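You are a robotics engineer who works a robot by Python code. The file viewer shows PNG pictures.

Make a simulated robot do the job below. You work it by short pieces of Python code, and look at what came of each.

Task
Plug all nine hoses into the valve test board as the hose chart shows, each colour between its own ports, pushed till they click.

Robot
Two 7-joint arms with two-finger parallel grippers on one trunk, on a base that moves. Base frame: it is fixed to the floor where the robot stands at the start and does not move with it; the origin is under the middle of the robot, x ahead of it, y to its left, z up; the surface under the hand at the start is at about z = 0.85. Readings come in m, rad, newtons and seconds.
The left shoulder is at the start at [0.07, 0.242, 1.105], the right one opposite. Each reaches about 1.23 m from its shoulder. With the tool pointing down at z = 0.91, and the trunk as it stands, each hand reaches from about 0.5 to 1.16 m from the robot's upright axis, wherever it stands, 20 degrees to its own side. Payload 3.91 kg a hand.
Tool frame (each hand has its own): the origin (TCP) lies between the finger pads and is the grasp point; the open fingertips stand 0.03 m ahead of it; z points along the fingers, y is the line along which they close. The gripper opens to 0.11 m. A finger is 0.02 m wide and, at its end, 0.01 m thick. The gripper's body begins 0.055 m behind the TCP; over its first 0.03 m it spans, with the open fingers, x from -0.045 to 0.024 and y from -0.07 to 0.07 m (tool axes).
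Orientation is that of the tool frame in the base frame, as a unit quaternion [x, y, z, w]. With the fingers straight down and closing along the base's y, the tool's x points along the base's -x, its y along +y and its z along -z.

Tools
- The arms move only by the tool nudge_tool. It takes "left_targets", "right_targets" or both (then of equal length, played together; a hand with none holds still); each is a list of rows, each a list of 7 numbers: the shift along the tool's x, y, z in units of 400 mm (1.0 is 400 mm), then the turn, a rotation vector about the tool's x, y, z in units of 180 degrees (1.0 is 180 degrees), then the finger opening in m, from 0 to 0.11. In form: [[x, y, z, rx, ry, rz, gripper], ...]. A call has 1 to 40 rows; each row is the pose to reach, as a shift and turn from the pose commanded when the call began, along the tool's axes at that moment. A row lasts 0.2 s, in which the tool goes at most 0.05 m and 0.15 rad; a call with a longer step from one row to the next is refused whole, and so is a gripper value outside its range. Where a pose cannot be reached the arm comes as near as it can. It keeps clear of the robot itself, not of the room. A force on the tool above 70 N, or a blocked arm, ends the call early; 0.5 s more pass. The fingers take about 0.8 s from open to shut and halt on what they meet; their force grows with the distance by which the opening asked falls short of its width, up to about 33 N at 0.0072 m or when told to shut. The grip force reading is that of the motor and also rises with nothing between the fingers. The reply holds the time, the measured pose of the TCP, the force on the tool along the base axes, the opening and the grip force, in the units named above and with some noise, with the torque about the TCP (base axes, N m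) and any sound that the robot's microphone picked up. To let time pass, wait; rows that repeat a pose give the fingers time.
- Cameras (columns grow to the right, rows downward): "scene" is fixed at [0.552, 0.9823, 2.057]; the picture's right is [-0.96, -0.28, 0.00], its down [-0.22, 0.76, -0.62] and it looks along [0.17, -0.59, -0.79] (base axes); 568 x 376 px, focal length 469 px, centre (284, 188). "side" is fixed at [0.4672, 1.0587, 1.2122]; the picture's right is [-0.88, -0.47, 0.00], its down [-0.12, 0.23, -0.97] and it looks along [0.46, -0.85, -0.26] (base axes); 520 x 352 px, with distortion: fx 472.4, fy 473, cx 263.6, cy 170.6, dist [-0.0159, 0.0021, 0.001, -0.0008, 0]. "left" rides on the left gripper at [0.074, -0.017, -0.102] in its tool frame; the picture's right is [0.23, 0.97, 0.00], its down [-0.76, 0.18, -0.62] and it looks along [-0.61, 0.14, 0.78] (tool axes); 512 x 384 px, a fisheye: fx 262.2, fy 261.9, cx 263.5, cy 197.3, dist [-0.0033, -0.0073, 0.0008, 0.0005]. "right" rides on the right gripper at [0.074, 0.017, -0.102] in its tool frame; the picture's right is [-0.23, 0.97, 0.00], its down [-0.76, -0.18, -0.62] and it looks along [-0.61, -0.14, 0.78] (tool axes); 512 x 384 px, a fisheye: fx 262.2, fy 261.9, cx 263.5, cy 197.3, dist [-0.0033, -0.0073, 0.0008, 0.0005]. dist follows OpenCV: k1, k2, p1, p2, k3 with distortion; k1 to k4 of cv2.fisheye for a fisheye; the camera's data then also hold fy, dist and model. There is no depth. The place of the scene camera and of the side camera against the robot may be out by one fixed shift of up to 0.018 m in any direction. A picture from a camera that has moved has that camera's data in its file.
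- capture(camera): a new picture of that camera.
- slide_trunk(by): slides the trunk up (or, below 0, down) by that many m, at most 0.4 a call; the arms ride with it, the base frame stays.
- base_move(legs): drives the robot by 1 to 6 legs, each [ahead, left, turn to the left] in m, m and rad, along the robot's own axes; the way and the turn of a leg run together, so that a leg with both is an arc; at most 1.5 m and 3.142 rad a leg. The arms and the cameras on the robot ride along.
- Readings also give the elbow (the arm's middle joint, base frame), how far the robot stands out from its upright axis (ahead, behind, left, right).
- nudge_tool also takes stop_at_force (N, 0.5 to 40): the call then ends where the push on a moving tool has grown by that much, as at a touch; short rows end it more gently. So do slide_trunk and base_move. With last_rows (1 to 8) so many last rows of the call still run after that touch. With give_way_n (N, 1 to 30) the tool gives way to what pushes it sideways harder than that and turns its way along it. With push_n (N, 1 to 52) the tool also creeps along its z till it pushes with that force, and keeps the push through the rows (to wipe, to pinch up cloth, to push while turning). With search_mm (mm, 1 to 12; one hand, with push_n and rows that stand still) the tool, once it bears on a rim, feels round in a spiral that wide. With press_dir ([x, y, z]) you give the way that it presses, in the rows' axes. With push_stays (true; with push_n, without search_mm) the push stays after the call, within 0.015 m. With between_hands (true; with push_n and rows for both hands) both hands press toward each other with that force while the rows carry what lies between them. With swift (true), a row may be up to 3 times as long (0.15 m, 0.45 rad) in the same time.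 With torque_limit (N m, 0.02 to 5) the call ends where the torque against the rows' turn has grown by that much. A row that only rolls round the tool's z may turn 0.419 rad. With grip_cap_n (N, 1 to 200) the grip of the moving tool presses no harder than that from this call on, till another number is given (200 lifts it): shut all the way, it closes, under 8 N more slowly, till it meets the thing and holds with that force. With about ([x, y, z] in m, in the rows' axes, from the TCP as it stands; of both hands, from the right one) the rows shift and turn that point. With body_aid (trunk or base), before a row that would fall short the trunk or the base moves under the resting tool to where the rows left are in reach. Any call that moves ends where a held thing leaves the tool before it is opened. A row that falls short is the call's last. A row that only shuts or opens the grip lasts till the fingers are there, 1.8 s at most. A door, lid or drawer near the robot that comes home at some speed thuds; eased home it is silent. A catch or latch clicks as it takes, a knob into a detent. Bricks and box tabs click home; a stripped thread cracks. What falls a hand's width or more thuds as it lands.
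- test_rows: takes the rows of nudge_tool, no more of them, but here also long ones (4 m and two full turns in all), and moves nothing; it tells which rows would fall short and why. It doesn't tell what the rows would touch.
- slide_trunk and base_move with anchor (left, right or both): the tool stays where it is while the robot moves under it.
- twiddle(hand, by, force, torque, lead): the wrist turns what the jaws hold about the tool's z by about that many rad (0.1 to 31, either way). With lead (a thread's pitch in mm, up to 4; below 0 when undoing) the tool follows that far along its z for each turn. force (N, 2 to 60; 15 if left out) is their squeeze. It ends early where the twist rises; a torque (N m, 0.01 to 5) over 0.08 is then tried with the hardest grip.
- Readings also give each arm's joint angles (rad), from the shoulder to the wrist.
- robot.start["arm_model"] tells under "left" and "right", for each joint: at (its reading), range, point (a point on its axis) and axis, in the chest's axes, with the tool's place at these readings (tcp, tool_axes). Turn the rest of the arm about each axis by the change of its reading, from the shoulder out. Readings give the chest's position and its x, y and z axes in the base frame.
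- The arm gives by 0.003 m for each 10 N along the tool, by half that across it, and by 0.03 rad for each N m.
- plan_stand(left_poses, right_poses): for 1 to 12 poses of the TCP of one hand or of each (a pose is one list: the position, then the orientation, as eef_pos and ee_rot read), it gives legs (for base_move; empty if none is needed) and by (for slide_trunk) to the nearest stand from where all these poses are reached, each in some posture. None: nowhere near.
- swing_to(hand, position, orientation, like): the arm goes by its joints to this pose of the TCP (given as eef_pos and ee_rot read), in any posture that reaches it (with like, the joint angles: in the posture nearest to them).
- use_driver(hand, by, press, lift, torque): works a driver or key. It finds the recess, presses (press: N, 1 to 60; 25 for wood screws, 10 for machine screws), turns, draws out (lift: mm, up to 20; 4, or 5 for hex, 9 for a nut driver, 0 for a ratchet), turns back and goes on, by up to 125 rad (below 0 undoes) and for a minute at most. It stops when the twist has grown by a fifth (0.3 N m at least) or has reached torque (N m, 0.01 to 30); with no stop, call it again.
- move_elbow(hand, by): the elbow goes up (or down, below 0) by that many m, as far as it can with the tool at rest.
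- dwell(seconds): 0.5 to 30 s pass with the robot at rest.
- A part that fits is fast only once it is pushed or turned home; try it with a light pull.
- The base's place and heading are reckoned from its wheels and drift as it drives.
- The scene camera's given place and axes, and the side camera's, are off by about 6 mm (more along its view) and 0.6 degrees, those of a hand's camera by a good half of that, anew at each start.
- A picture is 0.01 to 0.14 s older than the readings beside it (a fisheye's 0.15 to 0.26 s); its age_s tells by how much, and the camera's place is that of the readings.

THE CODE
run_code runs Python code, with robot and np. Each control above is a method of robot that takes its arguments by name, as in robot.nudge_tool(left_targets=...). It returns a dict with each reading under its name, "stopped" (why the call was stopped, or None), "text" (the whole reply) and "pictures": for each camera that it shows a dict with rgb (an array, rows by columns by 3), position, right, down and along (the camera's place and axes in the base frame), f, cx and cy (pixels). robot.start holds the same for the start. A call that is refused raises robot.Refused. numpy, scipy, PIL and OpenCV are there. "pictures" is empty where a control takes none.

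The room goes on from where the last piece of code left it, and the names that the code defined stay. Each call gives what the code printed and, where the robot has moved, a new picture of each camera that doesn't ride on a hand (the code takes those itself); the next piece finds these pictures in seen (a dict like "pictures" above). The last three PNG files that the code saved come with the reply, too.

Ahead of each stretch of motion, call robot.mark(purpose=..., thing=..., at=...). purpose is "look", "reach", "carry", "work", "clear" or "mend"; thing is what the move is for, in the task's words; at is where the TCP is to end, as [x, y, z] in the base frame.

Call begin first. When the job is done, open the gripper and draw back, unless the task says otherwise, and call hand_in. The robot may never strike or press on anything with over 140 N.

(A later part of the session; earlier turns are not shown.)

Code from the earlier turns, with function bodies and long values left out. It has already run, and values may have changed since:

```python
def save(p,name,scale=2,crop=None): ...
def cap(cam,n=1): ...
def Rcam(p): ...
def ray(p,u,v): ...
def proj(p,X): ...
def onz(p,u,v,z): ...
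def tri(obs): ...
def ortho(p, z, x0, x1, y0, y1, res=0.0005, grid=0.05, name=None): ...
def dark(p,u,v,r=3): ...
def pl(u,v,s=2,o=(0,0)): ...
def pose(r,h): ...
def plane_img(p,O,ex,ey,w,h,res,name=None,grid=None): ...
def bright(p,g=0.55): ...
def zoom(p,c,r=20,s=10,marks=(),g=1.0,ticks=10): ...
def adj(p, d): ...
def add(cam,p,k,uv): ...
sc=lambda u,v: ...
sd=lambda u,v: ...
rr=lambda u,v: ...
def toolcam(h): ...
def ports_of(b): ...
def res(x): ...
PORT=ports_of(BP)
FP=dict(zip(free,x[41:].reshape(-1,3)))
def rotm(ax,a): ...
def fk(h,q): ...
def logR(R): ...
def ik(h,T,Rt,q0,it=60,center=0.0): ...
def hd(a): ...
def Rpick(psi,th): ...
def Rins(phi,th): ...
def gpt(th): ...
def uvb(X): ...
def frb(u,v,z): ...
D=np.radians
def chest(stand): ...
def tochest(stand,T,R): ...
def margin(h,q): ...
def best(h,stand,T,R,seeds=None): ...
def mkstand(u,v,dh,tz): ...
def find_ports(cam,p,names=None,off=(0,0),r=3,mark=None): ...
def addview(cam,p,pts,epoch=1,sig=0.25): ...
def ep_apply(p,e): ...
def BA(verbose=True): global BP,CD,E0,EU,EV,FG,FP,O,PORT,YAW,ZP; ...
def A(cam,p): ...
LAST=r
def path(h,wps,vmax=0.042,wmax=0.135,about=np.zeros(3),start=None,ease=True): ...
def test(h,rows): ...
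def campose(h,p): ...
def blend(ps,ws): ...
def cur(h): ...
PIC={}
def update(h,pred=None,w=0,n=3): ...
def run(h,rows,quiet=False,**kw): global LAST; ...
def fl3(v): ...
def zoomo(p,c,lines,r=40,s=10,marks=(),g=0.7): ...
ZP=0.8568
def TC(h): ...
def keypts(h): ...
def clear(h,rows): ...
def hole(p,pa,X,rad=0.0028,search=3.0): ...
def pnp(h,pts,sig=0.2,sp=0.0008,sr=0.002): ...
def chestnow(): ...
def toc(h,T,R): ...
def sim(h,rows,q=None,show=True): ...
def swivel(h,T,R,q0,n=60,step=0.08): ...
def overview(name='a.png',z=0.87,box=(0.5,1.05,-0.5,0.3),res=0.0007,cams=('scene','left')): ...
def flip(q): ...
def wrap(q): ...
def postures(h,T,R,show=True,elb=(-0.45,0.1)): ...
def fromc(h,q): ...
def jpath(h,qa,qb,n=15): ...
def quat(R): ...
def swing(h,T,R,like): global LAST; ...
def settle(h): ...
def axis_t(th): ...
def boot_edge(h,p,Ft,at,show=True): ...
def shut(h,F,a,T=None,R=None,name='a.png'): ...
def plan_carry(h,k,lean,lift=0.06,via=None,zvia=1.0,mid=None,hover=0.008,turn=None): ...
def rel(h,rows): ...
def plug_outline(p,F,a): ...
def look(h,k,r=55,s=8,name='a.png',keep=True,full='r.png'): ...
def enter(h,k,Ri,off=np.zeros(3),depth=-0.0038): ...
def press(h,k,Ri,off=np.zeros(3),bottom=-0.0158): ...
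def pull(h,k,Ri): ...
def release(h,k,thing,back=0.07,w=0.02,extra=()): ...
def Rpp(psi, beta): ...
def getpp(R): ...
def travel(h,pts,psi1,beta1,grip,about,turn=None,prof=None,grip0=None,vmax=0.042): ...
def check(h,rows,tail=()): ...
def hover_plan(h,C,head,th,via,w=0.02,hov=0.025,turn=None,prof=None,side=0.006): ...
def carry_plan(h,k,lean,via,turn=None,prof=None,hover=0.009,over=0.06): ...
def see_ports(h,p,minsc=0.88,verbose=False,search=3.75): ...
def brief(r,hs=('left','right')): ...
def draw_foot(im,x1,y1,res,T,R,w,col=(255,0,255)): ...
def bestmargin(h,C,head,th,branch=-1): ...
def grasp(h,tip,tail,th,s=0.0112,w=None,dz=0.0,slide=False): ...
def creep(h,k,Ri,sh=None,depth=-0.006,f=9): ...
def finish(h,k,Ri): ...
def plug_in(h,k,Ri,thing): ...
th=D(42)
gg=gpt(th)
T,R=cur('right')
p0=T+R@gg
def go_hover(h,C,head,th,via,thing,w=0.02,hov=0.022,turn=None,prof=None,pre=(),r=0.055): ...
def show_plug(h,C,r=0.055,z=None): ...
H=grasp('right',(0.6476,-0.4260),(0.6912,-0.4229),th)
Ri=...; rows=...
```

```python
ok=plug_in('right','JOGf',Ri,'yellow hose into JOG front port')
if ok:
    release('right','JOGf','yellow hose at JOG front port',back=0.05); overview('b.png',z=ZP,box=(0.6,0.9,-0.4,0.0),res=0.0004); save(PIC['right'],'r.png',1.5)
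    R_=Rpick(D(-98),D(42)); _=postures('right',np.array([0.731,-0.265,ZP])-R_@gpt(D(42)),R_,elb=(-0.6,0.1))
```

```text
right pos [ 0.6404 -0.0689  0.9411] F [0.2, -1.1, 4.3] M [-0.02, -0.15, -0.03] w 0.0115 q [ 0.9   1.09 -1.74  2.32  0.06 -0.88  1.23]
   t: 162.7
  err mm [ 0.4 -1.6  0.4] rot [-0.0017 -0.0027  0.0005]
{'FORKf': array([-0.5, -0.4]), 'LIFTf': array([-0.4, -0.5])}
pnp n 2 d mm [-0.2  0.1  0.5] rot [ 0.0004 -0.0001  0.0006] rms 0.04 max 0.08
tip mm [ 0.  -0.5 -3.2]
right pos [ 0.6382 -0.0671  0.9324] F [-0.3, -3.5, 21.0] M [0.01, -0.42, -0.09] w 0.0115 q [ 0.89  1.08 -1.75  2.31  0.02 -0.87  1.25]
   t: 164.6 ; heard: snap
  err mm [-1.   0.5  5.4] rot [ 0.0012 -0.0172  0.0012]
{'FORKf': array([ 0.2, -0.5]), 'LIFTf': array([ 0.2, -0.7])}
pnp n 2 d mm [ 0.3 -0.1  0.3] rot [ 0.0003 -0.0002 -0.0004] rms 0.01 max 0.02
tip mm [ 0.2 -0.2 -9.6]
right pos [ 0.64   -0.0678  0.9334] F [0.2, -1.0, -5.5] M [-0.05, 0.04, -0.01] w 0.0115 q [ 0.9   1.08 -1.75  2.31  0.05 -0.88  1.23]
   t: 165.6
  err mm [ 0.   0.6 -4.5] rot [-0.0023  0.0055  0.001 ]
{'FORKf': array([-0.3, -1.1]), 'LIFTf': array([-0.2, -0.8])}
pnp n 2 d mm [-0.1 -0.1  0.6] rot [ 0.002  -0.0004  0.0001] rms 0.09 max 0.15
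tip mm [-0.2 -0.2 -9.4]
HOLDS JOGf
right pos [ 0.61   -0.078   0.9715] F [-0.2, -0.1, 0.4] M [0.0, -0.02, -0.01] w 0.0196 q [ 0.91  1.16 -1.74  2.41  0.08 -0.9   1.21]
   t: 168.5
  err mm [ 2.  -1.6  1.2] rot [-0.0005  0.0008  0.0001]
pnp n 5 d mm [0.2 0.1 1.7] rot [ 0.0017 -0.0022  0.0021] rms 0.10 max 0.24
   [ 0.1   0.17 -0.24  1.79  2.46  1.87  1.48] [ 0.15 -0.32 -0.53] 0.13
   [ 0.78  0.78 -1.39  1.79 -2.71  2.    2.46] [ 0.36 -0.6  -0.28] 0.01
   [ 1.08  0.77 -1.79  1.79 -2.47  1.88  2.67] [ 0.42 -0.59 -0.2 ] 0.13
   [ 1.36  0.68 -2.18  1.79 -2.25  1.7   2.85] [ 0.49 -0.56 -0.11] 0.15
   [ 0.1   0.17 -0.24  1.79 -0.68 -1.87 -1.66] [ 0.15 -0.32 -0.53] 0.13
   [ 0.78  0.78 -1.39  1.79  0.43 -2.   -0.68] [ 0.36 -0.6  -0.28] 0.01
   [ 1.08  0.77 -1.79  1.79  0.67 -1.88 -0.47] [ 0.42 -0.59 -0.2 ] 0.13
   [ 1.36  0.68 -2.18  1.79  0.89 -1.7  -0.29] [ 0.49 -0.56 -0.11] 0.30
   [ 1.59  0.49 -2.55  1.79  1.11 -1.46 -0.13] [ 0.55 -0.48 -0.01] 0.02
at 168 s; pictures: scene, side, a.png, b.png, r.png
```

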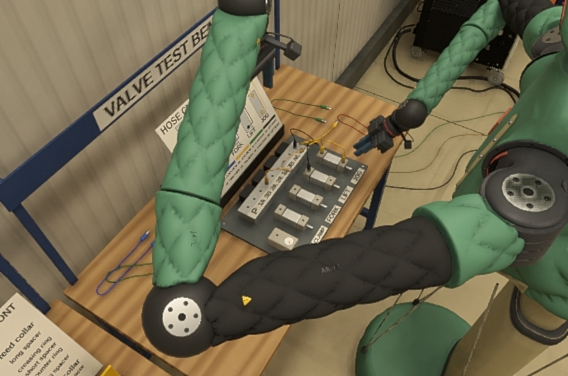

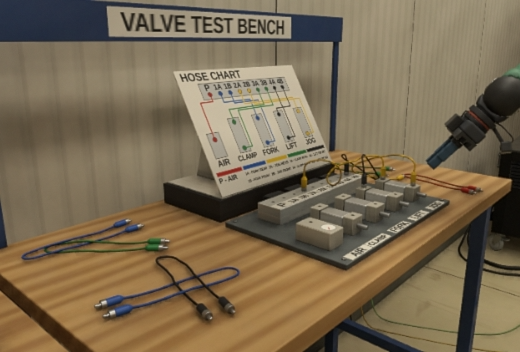

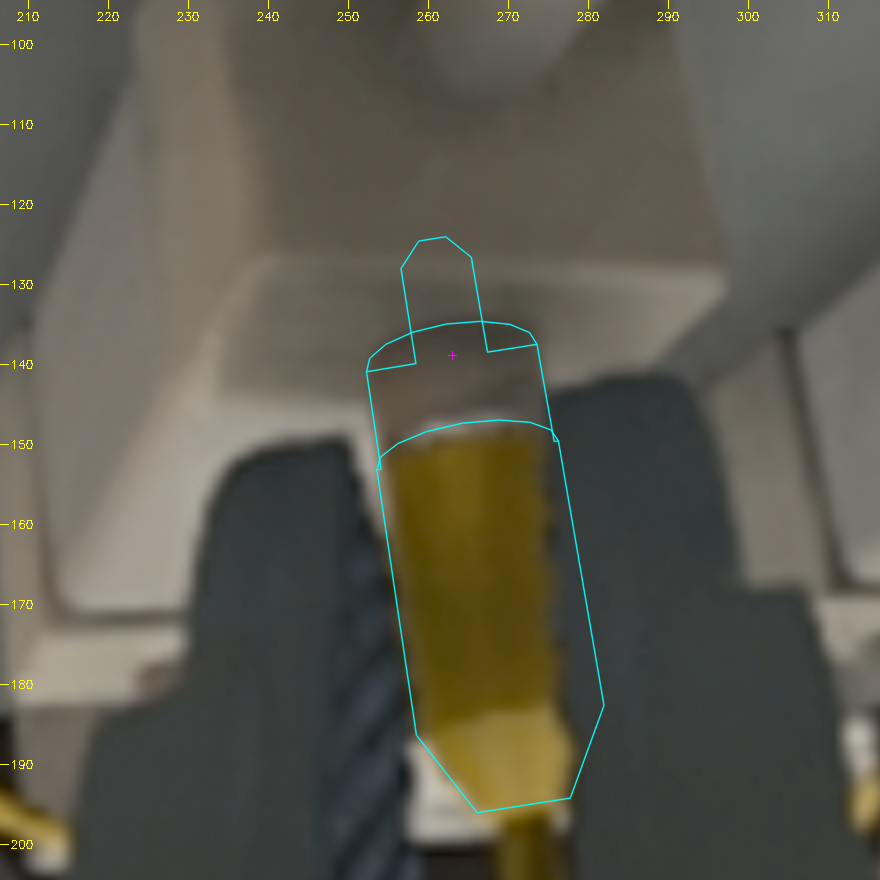

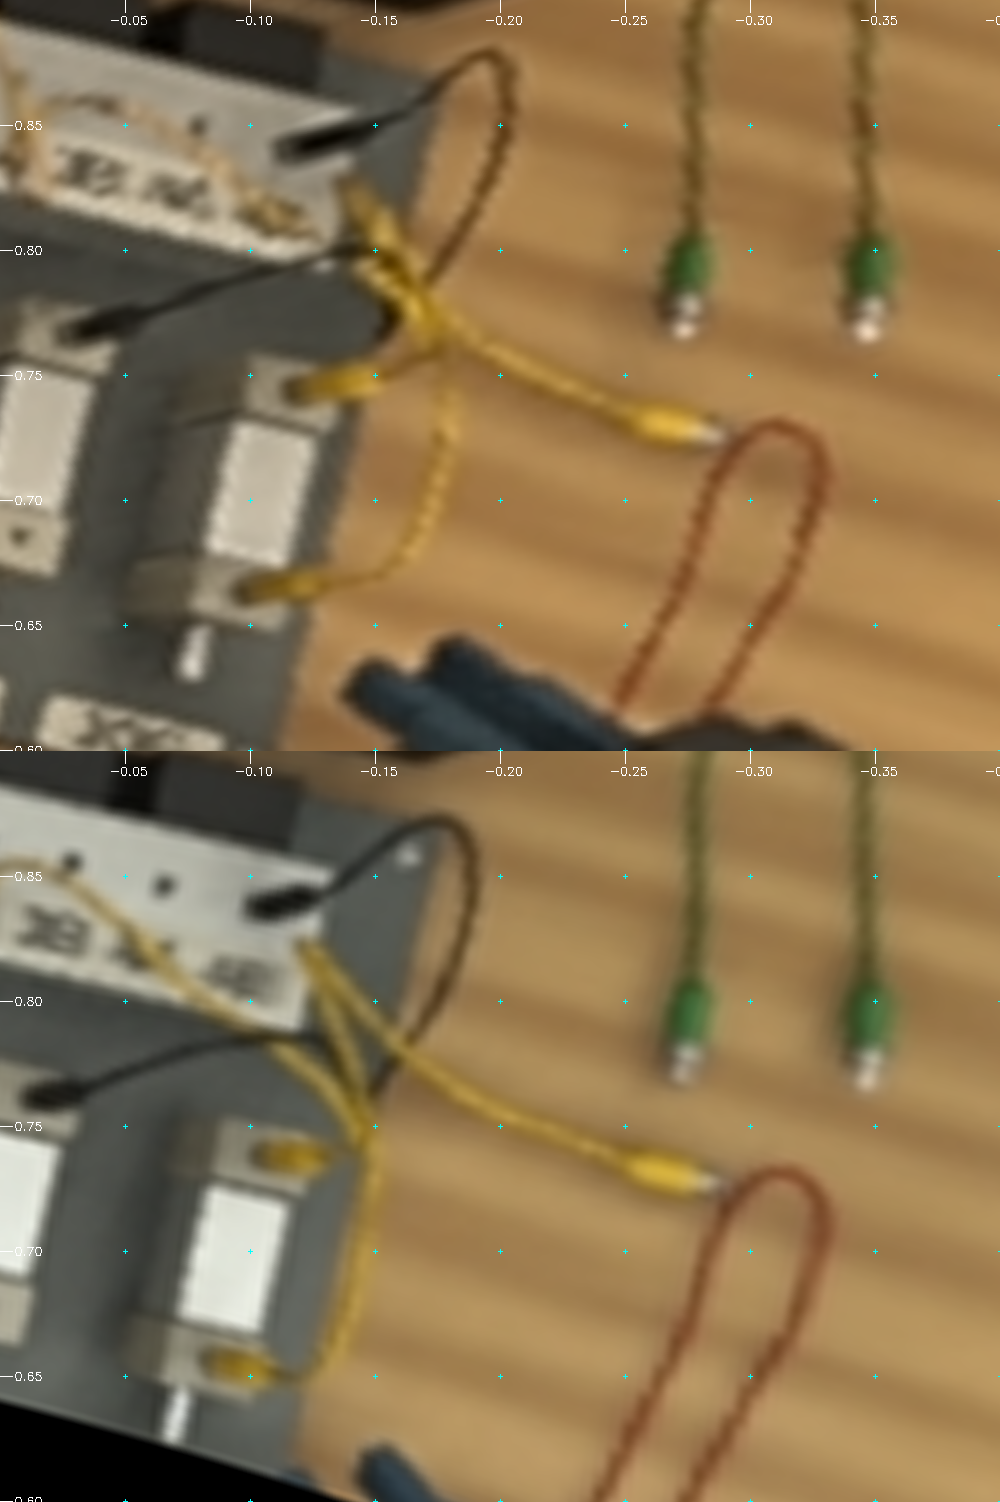

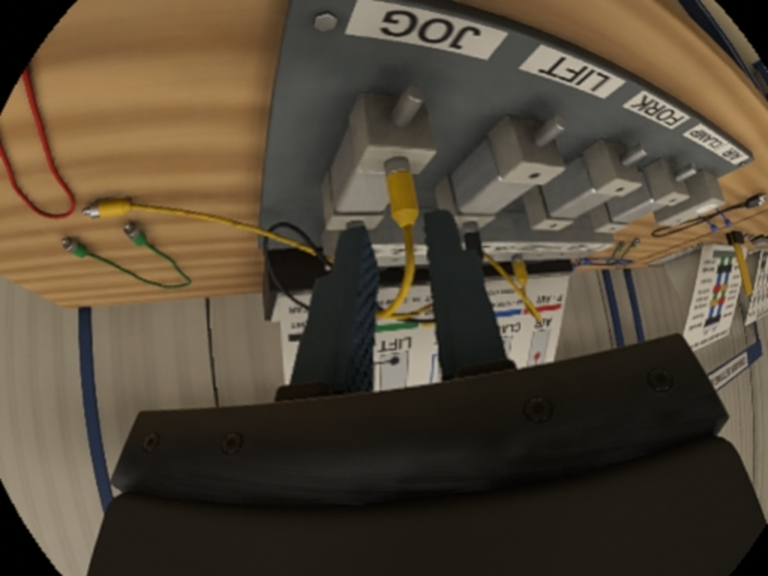

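```python
th=D(46); gg=gpt(th); T,R=cur('right'); p0=T+R@gg
go_hover('right',np.array([0.731,-0.266]),-98,th,[p0+[0.0,-0.05,0.04],np.array([0.69,-0.27,1.0])],'yellow hose, second plug',prof=[0.12,0.8,1,1])
```

```text
yaw 66 pitch -86
sim end [ 1.37  0.71 -2.17  1.81  0.9  -1.65 -0.31] min margin 0.09 j4 row 1 maxerr 0.0001
clear body/fingers/chart [0.0603 0.0235 0.1383] [16 16 16] 17
18 rows: every row is in reach
right pos [ 0.7307 -0.2522  0.9037] F [0.9, 0.1, -0.3] M [0.0, -0.03, -0.01] w 0.0196 q [ 1.41  0.73 -2.18  1.86  0.92 -1.67 -0.3 ]
   t: 172.2
  err mm [-1.6 -0.2  1.1] rot [-0.005   0.0027 -0.0019]
{}
at 172 s; pictures: scene, side, a.png, r.png
```

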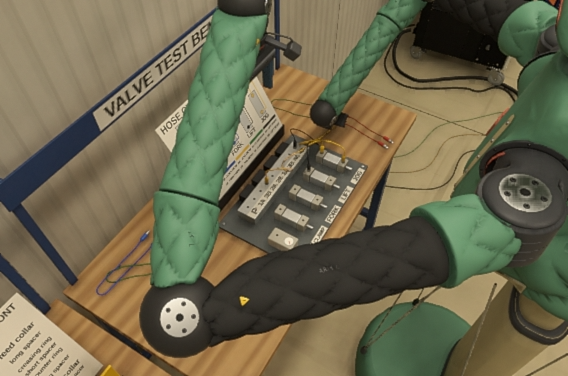

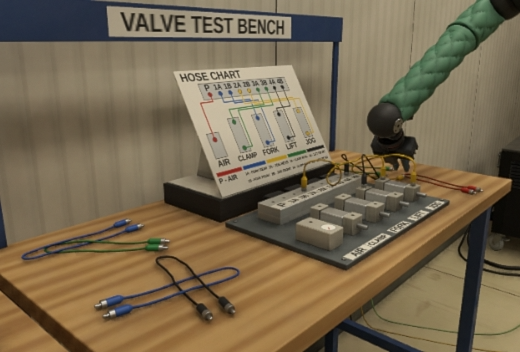

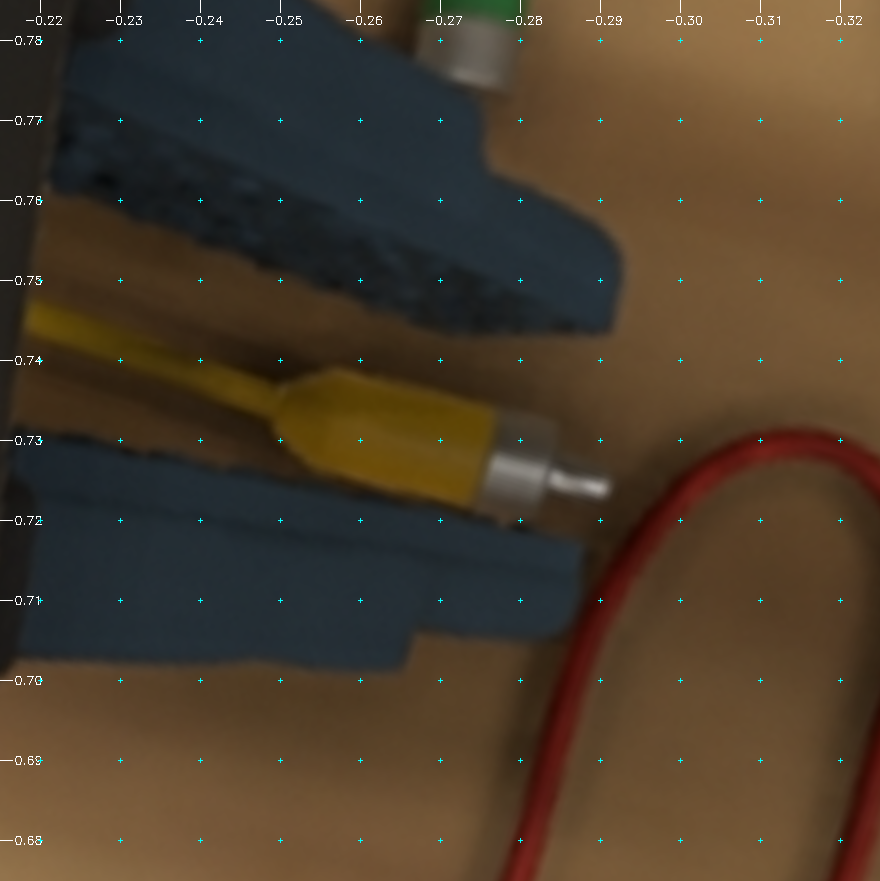

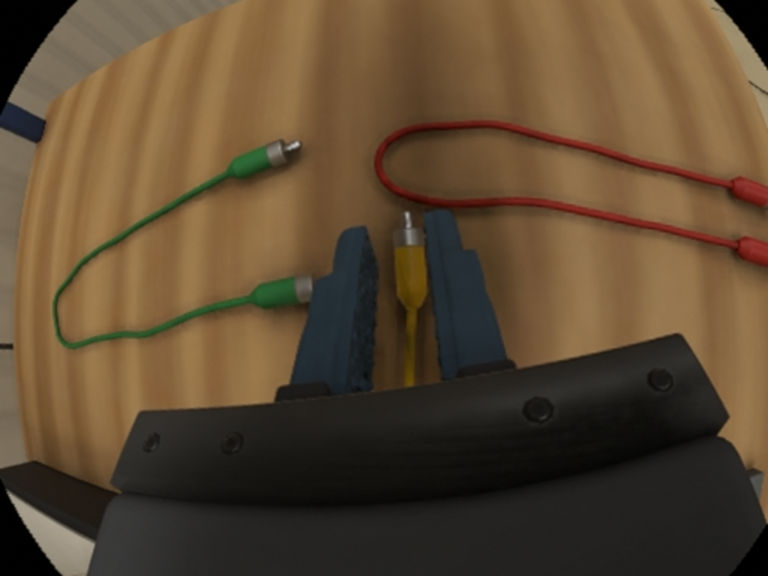

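```python
H=grasp('right',(0.7245,-0.2915),(0.7338,-0.2492),th)
if H:
    rows,Ri,ok=carry_plan('right','2B',0,[(0.0,0,0.06),frb(0.24,-0.12,1.02),frb(0.06,-0.08,1.03)],prof=[0.05,0.5,0.95,1,1],over=0.09)
```

```text
len 0.04331027591692296 head -102.39966642630974
right pos [ 0.7334 -0.2495  0.8794] F [0.5, -0.9, 0.6] M [0.0, 0.04, 0.02] w 0.0196 q [ 1.36  0.7  -2.15  1.8   0.96 -1.67 -0.26]
   t: 173.5
  err mm [ 0.1 -0.5 -0.3] rot [-0.0038 -0.0006 -0.003 ]
{}
left to go mm [-0.   0.2  0.1]
right pos [ 0.7338 -0.2497  0.8793] F [-0.6, 1.0, -0.1] M [-0.02, 0.0, 0.02] w 0.0116 q [ 1.37  0.7  -2.15  1.8   0.96 -1.67 -0.26]
   t: 174.1
  err mm [ 0.3  0.1 -0. ] rot [-0.0024 -0.0001 -0.0016]
{}
ds 0.0007 axis over low corner 0.0063 edge ahead of low corner 0.0117
yaw -91 pitch 90
sim end [ 1.05  0.53 -1.76  1.95  0.14 -1.39  1.71] min margin 0.16 j4 row 14 maxerr 0.0002
clear body/fingers/chart [0.0499 0.0204 0.0845] [22  0 22] 23
26 rows: every row is in reach
at 174 s; pictures: scene, side, b.png, a.png
```

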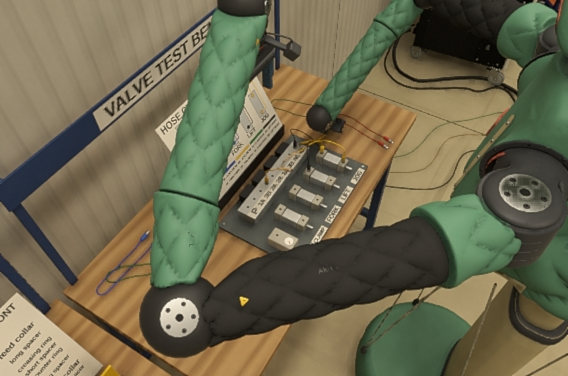

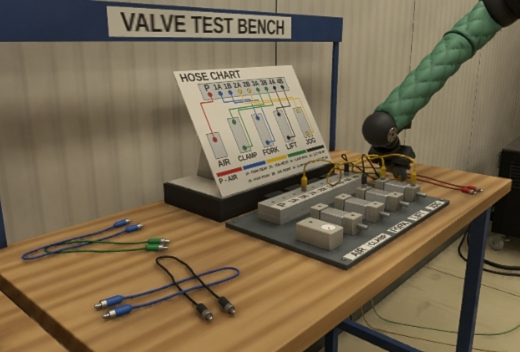

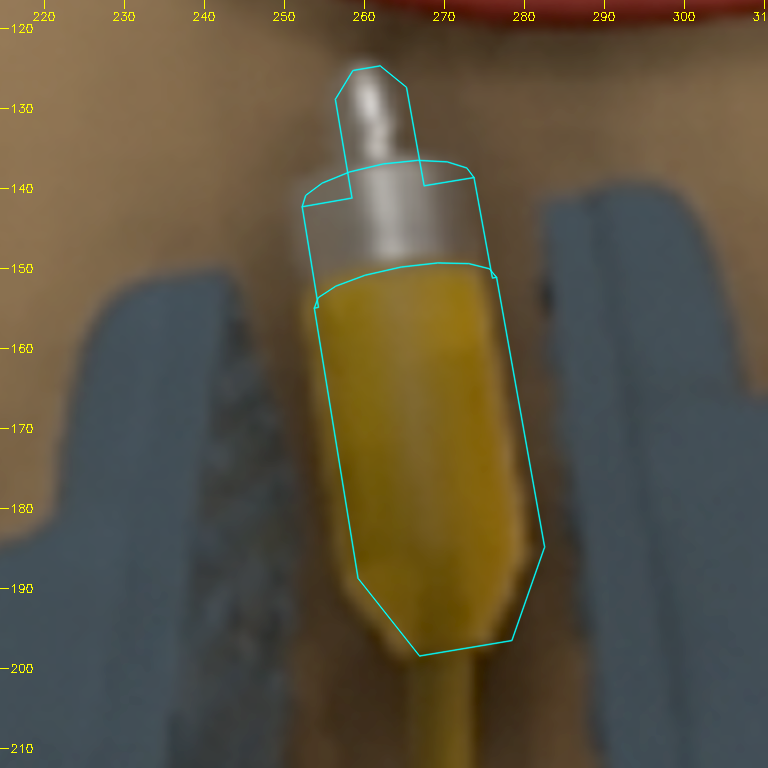

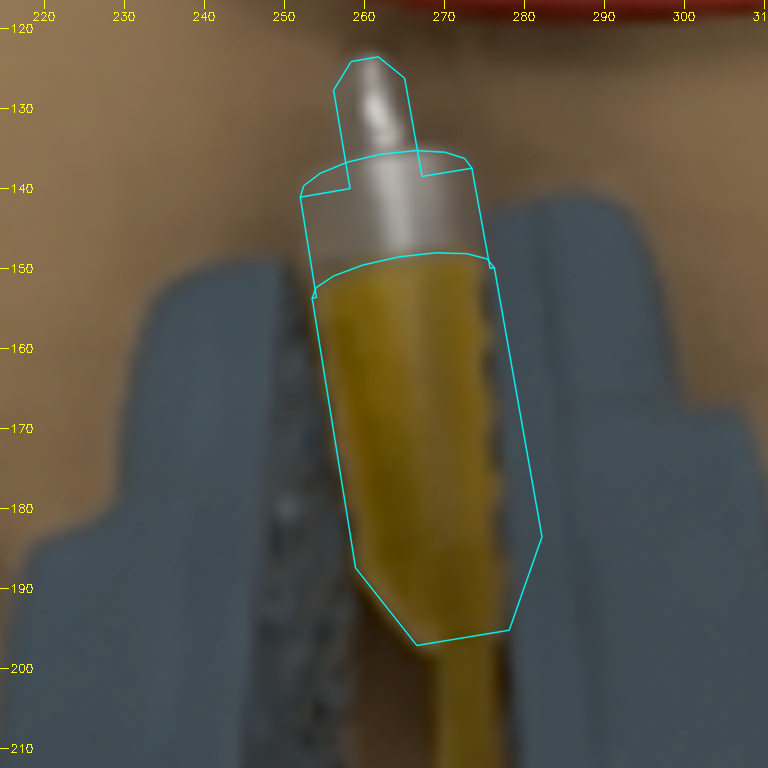

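```python
rows,Ri,ok=carry_plan('right','2B',0,[(0.0,0,0.06),frb(0.24,-0.12,1.02),frb(0.06,-0.07,1.035)],prof=[0.05,0.5,0.95,1,1],over=0.10,hover=0.012)
robot.mark(purpose='carry',thing='yellow hose to port 2B',at=fl3(PORT['2B']-Ri@H['tip']))
run('right',rows); _=look('right','2B'); overview('b.png',z=0.9,box=(0.58,0.98,-0.3,0.33),res=0.0006)
```

```text
yaw -91 pitch 90
sim end [ 1.05  0.53 -1.76  1.95  0.15 -1.39  1.71] min margin 0.17 j4 row 14 maxerr 0.0001
clear body/fingers/chart [0.0529 0.0204 0.086 ] [22  0 22] 23
26 rows: every row is in reach
right pos [0.8446 0.0656 0.9537] F [0.9, 0.7, -0.8] M [0.01, 0.02, -0.03] w 0.0115 q [ 1.07  0.55 -1.73  1.99  0.18 -1.42  1.68]
   t: 179.7
  err mm [ 0.7 -1.   0.1] rot [-0.0012  0.0014 -0.0001]
pnp n 7 d mm [ 0.   0.6 -0.3] rot [ 0.0005 -0.0001  0.0022] rms 0.21 max 0.59
tip mm [ 0.4 -0.  11.8]
at 180 s; pictures: scene, side, a.png, r.png, b.png
```

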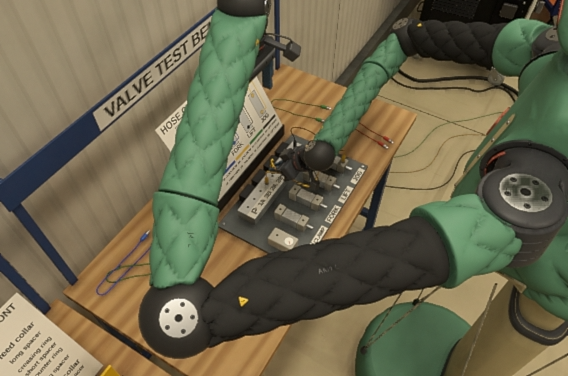

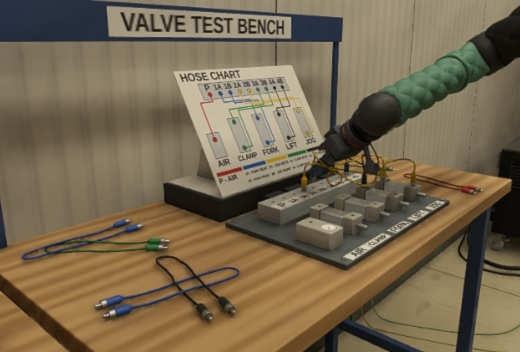

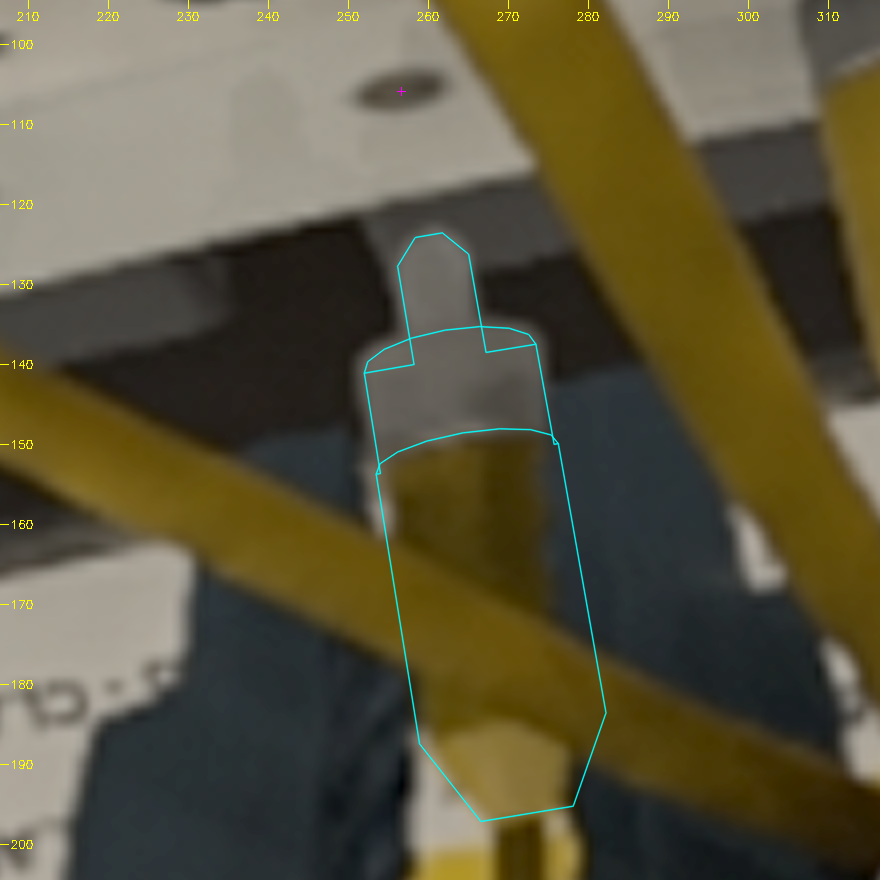

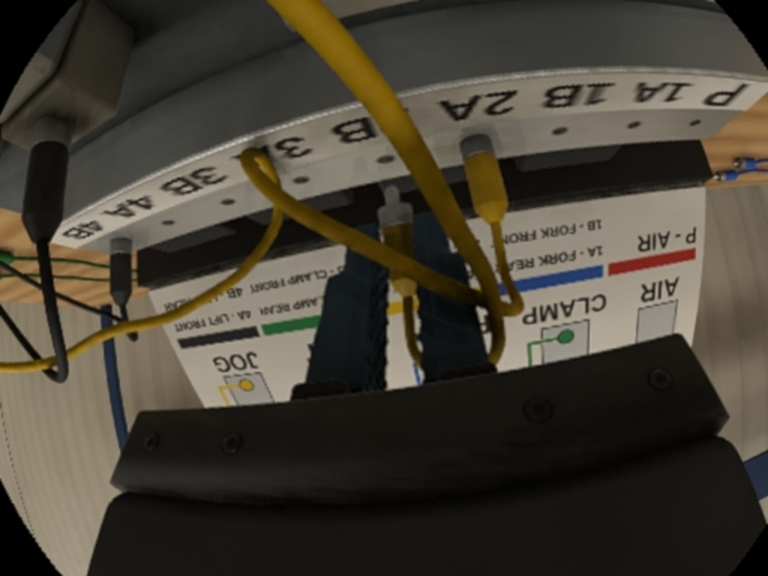

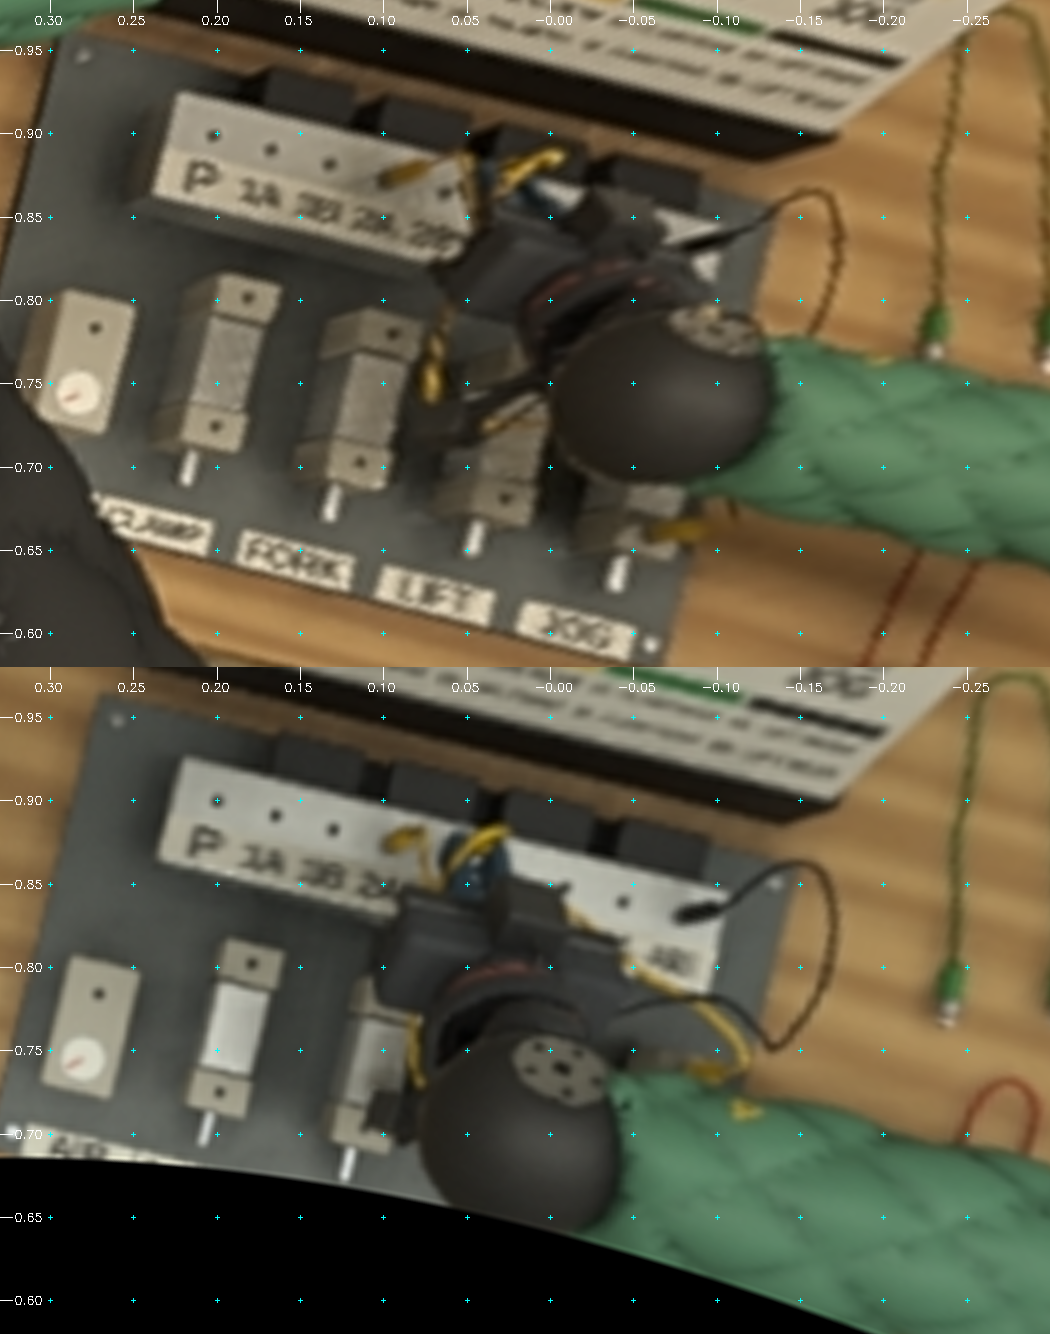

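```python
ok=plug_in('right','2B',Ri,'yellow hose into port 2B')
if ok:
    release('right','2B','yellow hose at port 2B',back=0.10); save(PIC['right'],'r.png',1.5); save(cap('side',3),'s.png',6,(270,100,450,230))
```

```text
right pos [0.8433 0.0668 0.9391] F [2.5, 0.4, 4.0] M [-0.02, -0.19, 0.04] w 0.0115 q [ 1.05  0.54 -1.74  1.97  0.15 -1.4   1.69]
   t: 181.7
  err mm [-0.6  0.3  1. ] rot [-0.001  -0.0053  0.0009]
pnp n 5 d mm [-0.2  0.2  1.4] rot [ 0.0005 -0.0002  0.0001] rms 0.14 max 0.24
tip mm [-0.4  0.3 -2.1]
right pos [0.8424 0.0679 0.9324] F [1.8, 0.2, 19.5] M [-0.11, -0.37, 0.03] w 0.0115 q [ 1.04  0.54 -1.75  1.96  0.13 -1.4   1.7 ]
   t: 183.4 ; heard: snap
  err mm [-0.7  0.3  6.7] rot [-0.0031 -0.0173 -0.002 ]
pnp n 5 d mm [-0.3 -0.2 -0.9] rot [-0.0005  0.0003  0.0015] rms 0.10 max 0.15
tip mm [-0.1  0.3 -9.7]
right pos [0.8433 0.0668 0.9323] F [2.2, 2.2, -4.4] M [0.12, 0.01, 0.05] w 0.0115 q [ 1.04  0.54 -1.74  1.96  0.15 -1.4   1.69]
   t: 184.4
  err mm [-0.1 -0.8 -3.7] rot [0.0002 0.0022 0.0015]
pnp n 5 d mm [-0.3  0.6  0. ] rot [ 0.0004 -0.     -0.0004] rms 0.10 max 0.16
tip mm [-0.3  0.2 -9.7]
HOLDS 2B
right pos [0.773  0.0839 1.0022] F [0.8, 0.0, -0.7] M [0.01, 0.04, -0.03] w 0.0197 q [ 1.07  0.56 -1.73  2.18  0.17 -1.58  1.71]
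   t: 187.3
  err mm [-0.2  0.1  1.3] rot [ 0.     -0.001  -0.0005]
pnp n 8 d mm [ 0.5 -0.5 -0.2] rot [-0.0008  0.0002  0.0014] rms 0.06 max 0.16
at 187 s; pictures: scene, side, a.png, r.png, s.png
```

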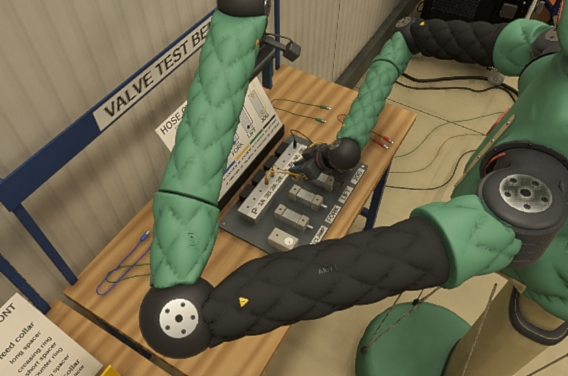

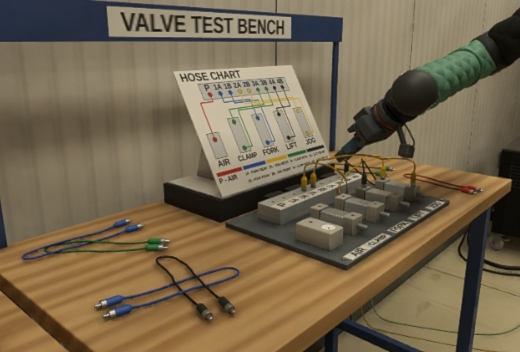

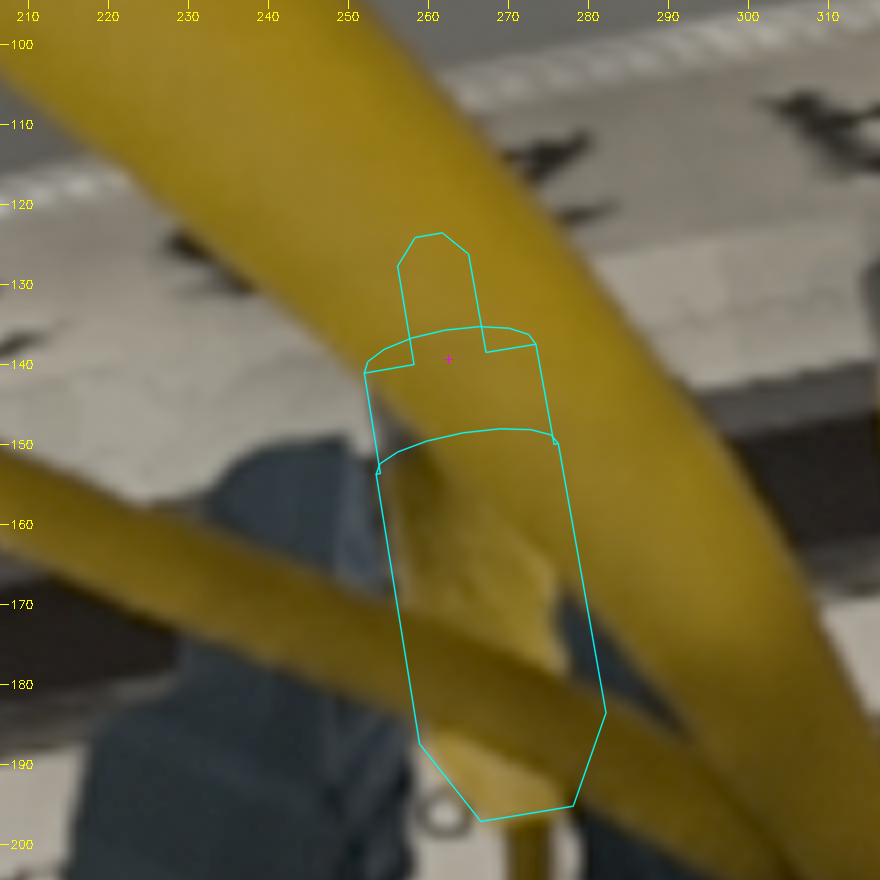

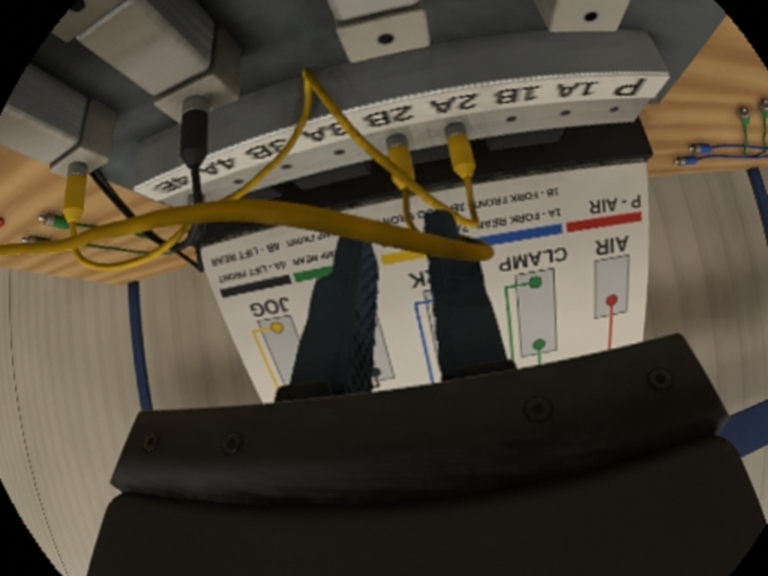

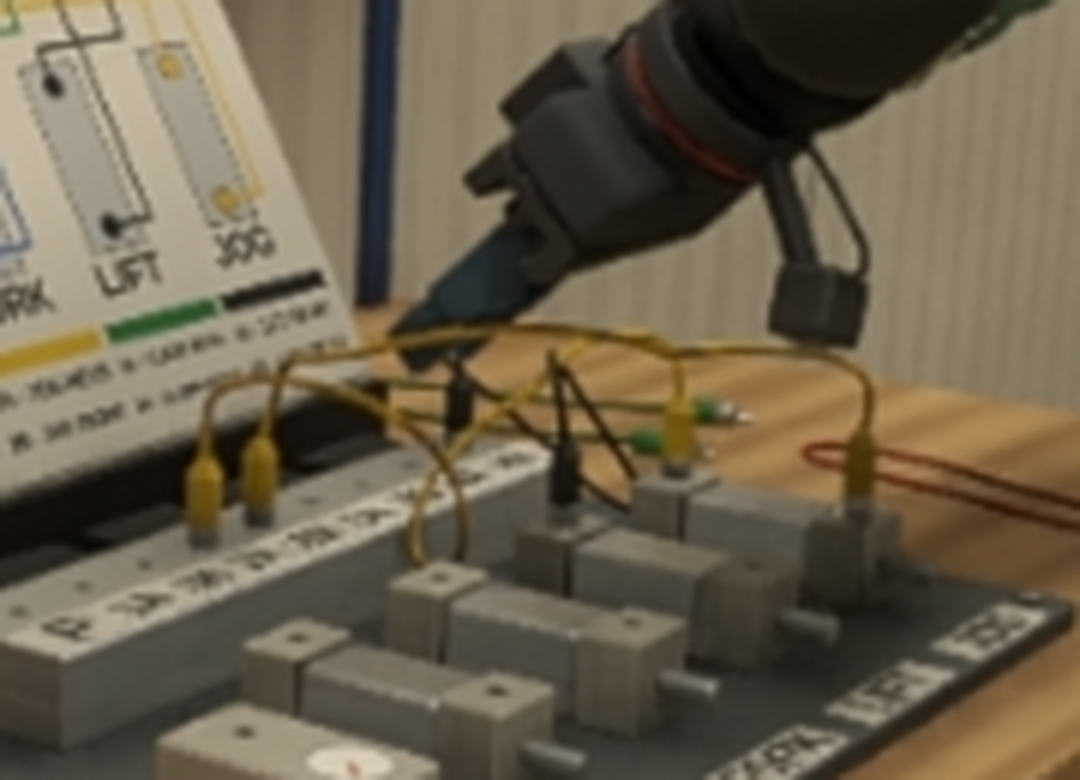

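```python
Tl=frb(-0.60,-0.12,1.17); Rl=Rpick(D(100),D(105))
po=postures('left',Tl,Rl); qa=np.array(LAST['left_joint angles'])
for C_,hh in ((frb(-0.38,-0.2,0),110),(FP['B2a'],-97),(FP['K1b'],148)):
    R_=Rpick(D(hh),D(42)); print(hh); _=postures('left',np.r_[C_[:2],ZP]-R_@gpt(D(42)),R_)
print(qa)
```

```text
[-0.01  1.77 -0.31  1.99 -1.3   1.01  2.27] [0.1  0.77 0.1 ] 0.52
   [ 0.6   1.64 -0.81  1.99 -1.41  1.17  2.31] [0.08 0.78 0.02] 0.52
   [ 1.21  1.62 -1.38  1.99 -1.44  1.21  2.31] [0.07 0.78 0.  ] 0.52
   [ 1.81  1.62 -1.97  1.99 -1.46  1.24  2.32] [ 0.07  0.78 -0.01] 0.52
   [ 2.42  1.66 -2.54  1.99 -1.49  1.3   2.32] [ 0.07  0.78 -0.04] 0.03
   [-0.01  1.77 -0.31  1.99  1.85 -1.01 -0.87] [0.1  0.77 0.1 ] 0.52
   [ 0.6   1.64 -0.81  1.99  1.73 -1.17 -0.83] [0.08 0.78 0.02] 0.52
   [ 1.21  1.62 -1.38  1.99  1.71 -1.21 -0.83] [0.07 0.78 0.  ] 0.52
   [ 1.81  1.62 -1.97  1.99  1.69 -1.24 -0.82] [ 0.07  0.78 -0.01] 0.52
   [ 2.42  1.66 -2.54  1.99  1.65 -1.3  -0.82] [ 0.07  0.78 -0.04] 0.03
110
   [ 0.94  0.89 -1.66  1.89 -2.04  2.   -2.98] [ 0.36  0.64 -0.22] 0.01
   [ 1.13  0.87 -1.91  1.89 -1.93  1.88 -2.92] [ 0.4   0.63 -0.17] 0.08
   [ 1.32  0.81 -2.15  1.89 -1.83  1.74 -2.87] [ 0.44  0.61 -0.12] 0.13
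   [ 1.48  0.71 -2.38  1.89 -1.72  1.58 -2.84] [ 0.48  0.58 -0.06] 0.16
   [ 0.94  0.89 -1.66  1.89  1.1  -2.    0.16] [ 0.36  0.64 -0.22] 0.01
   [ 1.13  0.87 -1.91  1.89  1.21 -1.88  0.22] [ 0.4   0.63 -0.17] 0.13
   [ 1.32  0.81 -2.15  1.89  1.32 -1.74  0.27] [ 0.44  0.61 -0.12] 0.27
   [ 1.48  0.71 -2.38  1.89  1.43 -1.58  0.3 ] [ 0.48  0.58 -0.06] 0.18
-97
   [ 0.74  0.08  0.57  0.85 -2.65  1.8  -1.84] [ 0.45  0.31 -0.37] 0.20
   [ 0.68  0.4  -0.19  0.85 -1.87  1.53 -1.62] [ 0.41  0.45 -0.36] 0.48
   [ 0.88  0.65 -1.03  0.85 -1.15  1.2  -1.64] [ 0.42  0.55 -0.27] 0.80
   [ 1.22  0.69 -1.86  0.85 -0.42  1.   -1.87] [ 0.47  0.56 -0.16] 0.70
   [ 1.44  0.07  2.54  0.85  1.59  1.4  -2.5 ] [ 0.59  0.3  -0.09] 0.03
   [ 0.74  0.08  0.57  0.85  0.49 -1.8   1.3 ] [ 0.45  0.31 -0.37] 0.20
   [ 0.67  0.34 -0.04  0.85  1.12 -1.6   1.5 ] [ 0.41  0.42 -0.37] 0.41
   [ 0.77  0.57 -0.69  0.85  1.71 -1.33  1.54] [ 0.41  0.52 -0.31] 0.68
   [ 1.01  0.69 -1.37  0.85  2.28 -1.1   1.43] [ 0.44  0.56 -0.22] 0.58
   [ 1.45  0.55 -2.56  0.85 -2.85 -0.98  0.97] [ 0.53  0.51 -0.08] 0.01
148
   [ 0.75  0.97 -1.28  1.66 -1.75  1.99 -2.73] [ 0.3   0.67 -0.24] 0.02
   [ 1.    0.98 -1.63  1.66 -1.62  1.84 -2.72] [ 0.34  0.67 -0.18] 0.17
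   [ 1.25  0.95 -1.98  1.66 -1.49  1.68 -2.72] [ 0.38  0.66 -0.12] 0.28
   [ 1.47  0.86 -2.32  1.66 -1.33  1.5  -2.75] [ 0.43  0.63 -0.06] 0.24
   [ 0.75  0.97 -1.28  1.66  1.39 -1.99  0.41] [ 0.3   0.67 -0.24] 0.02
   [ 1.    0.98 -1.63  1.66  1.52 -1.84  0.43] [ 0.34  0.67 -0.18] 0.17
   [ 1.25  0.95 -1.98  1.66  1.66 -1.68  0.42] [ 0.38  0.66 -0.12] 0.33
   [ 1.47  0.86 -2.32  1.66  1.81 -1.5   0.39] [ 0.43  0.63 -0.06] 0.24
[ 1.517  0.902 -1.028  2.15  -1.318  2.002 -1.848]
at 187 s; pictures: none, as the robot has not moved
```

```python
th=D(42); gg=gpt(th); T,R=cur('right'); p0=T+R@gg
go_hover('right',np.array([0.553,-0.222]),150,th,[p0+[-0.01,0,0.06],np.array([0.64,-0.12,1.05])],'red hose plug',prof=[0.08,0.7,1,1])
Tl=frb(-0.56,-0.08,1.17); Rl=Rpick(D(100),D(100))
qb,e=ik('left',*toc('left',Tl,Rl),[1.1,1.4,-1.5,1.95,1.7,-1.3,-0.6]); print(qb,e)
_=jpath('left',np.array(LAST['left_joint angles']),qb)
```

```text
yaw -16 pitch -94
sim end [ 0.85  1.07 -1.5   1.79  1.8  -1.57  0.92] min margin 0.24 j4 row 5 maxerr 0.0001
clear body/fingers/chart [0.0543 0.0234 0.1824] [16 16  0] 17
18 rows: every row is in reach
right pos [ 0.5653 -0.2289  0.9018] F [0.0, 0.4, -0.4] M [-0.04, -0.02, 0.01] w 0.0197 q [ 0.85  1.09 -1.47  1.83  1.81 -1.58  0.95]
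   t: 191.9
  err mm [-0.6  0.8  0.7] rot [ 0.0055 -0.0045 -0.0067]
{}
[ 1.2444  1.5007 -1.3827  1.9703  1.6057 -1.3113 -0.7016] 8.100381694573509e-07
[-0.229 -0.104  1.462] 1.432
[-0.172 -0.133  1.46 ] 1.436
[-0.147 -0.116  1.511] 1.501
[-0.181 -0.033  1.551] 1.555
[-0.276  0.071  1.517] 1.522
[-0.4    0.117  1.4  ] 1.394
[-0.504  0.059  1.258] 1.237
[-0.56 -0.08  1.17] 1.14
clear body/fingers/chart [0.37   0.2887 1.6656] [14 14  1] 15
at 192 s; pictures: scene, side, a.png, r.png
```

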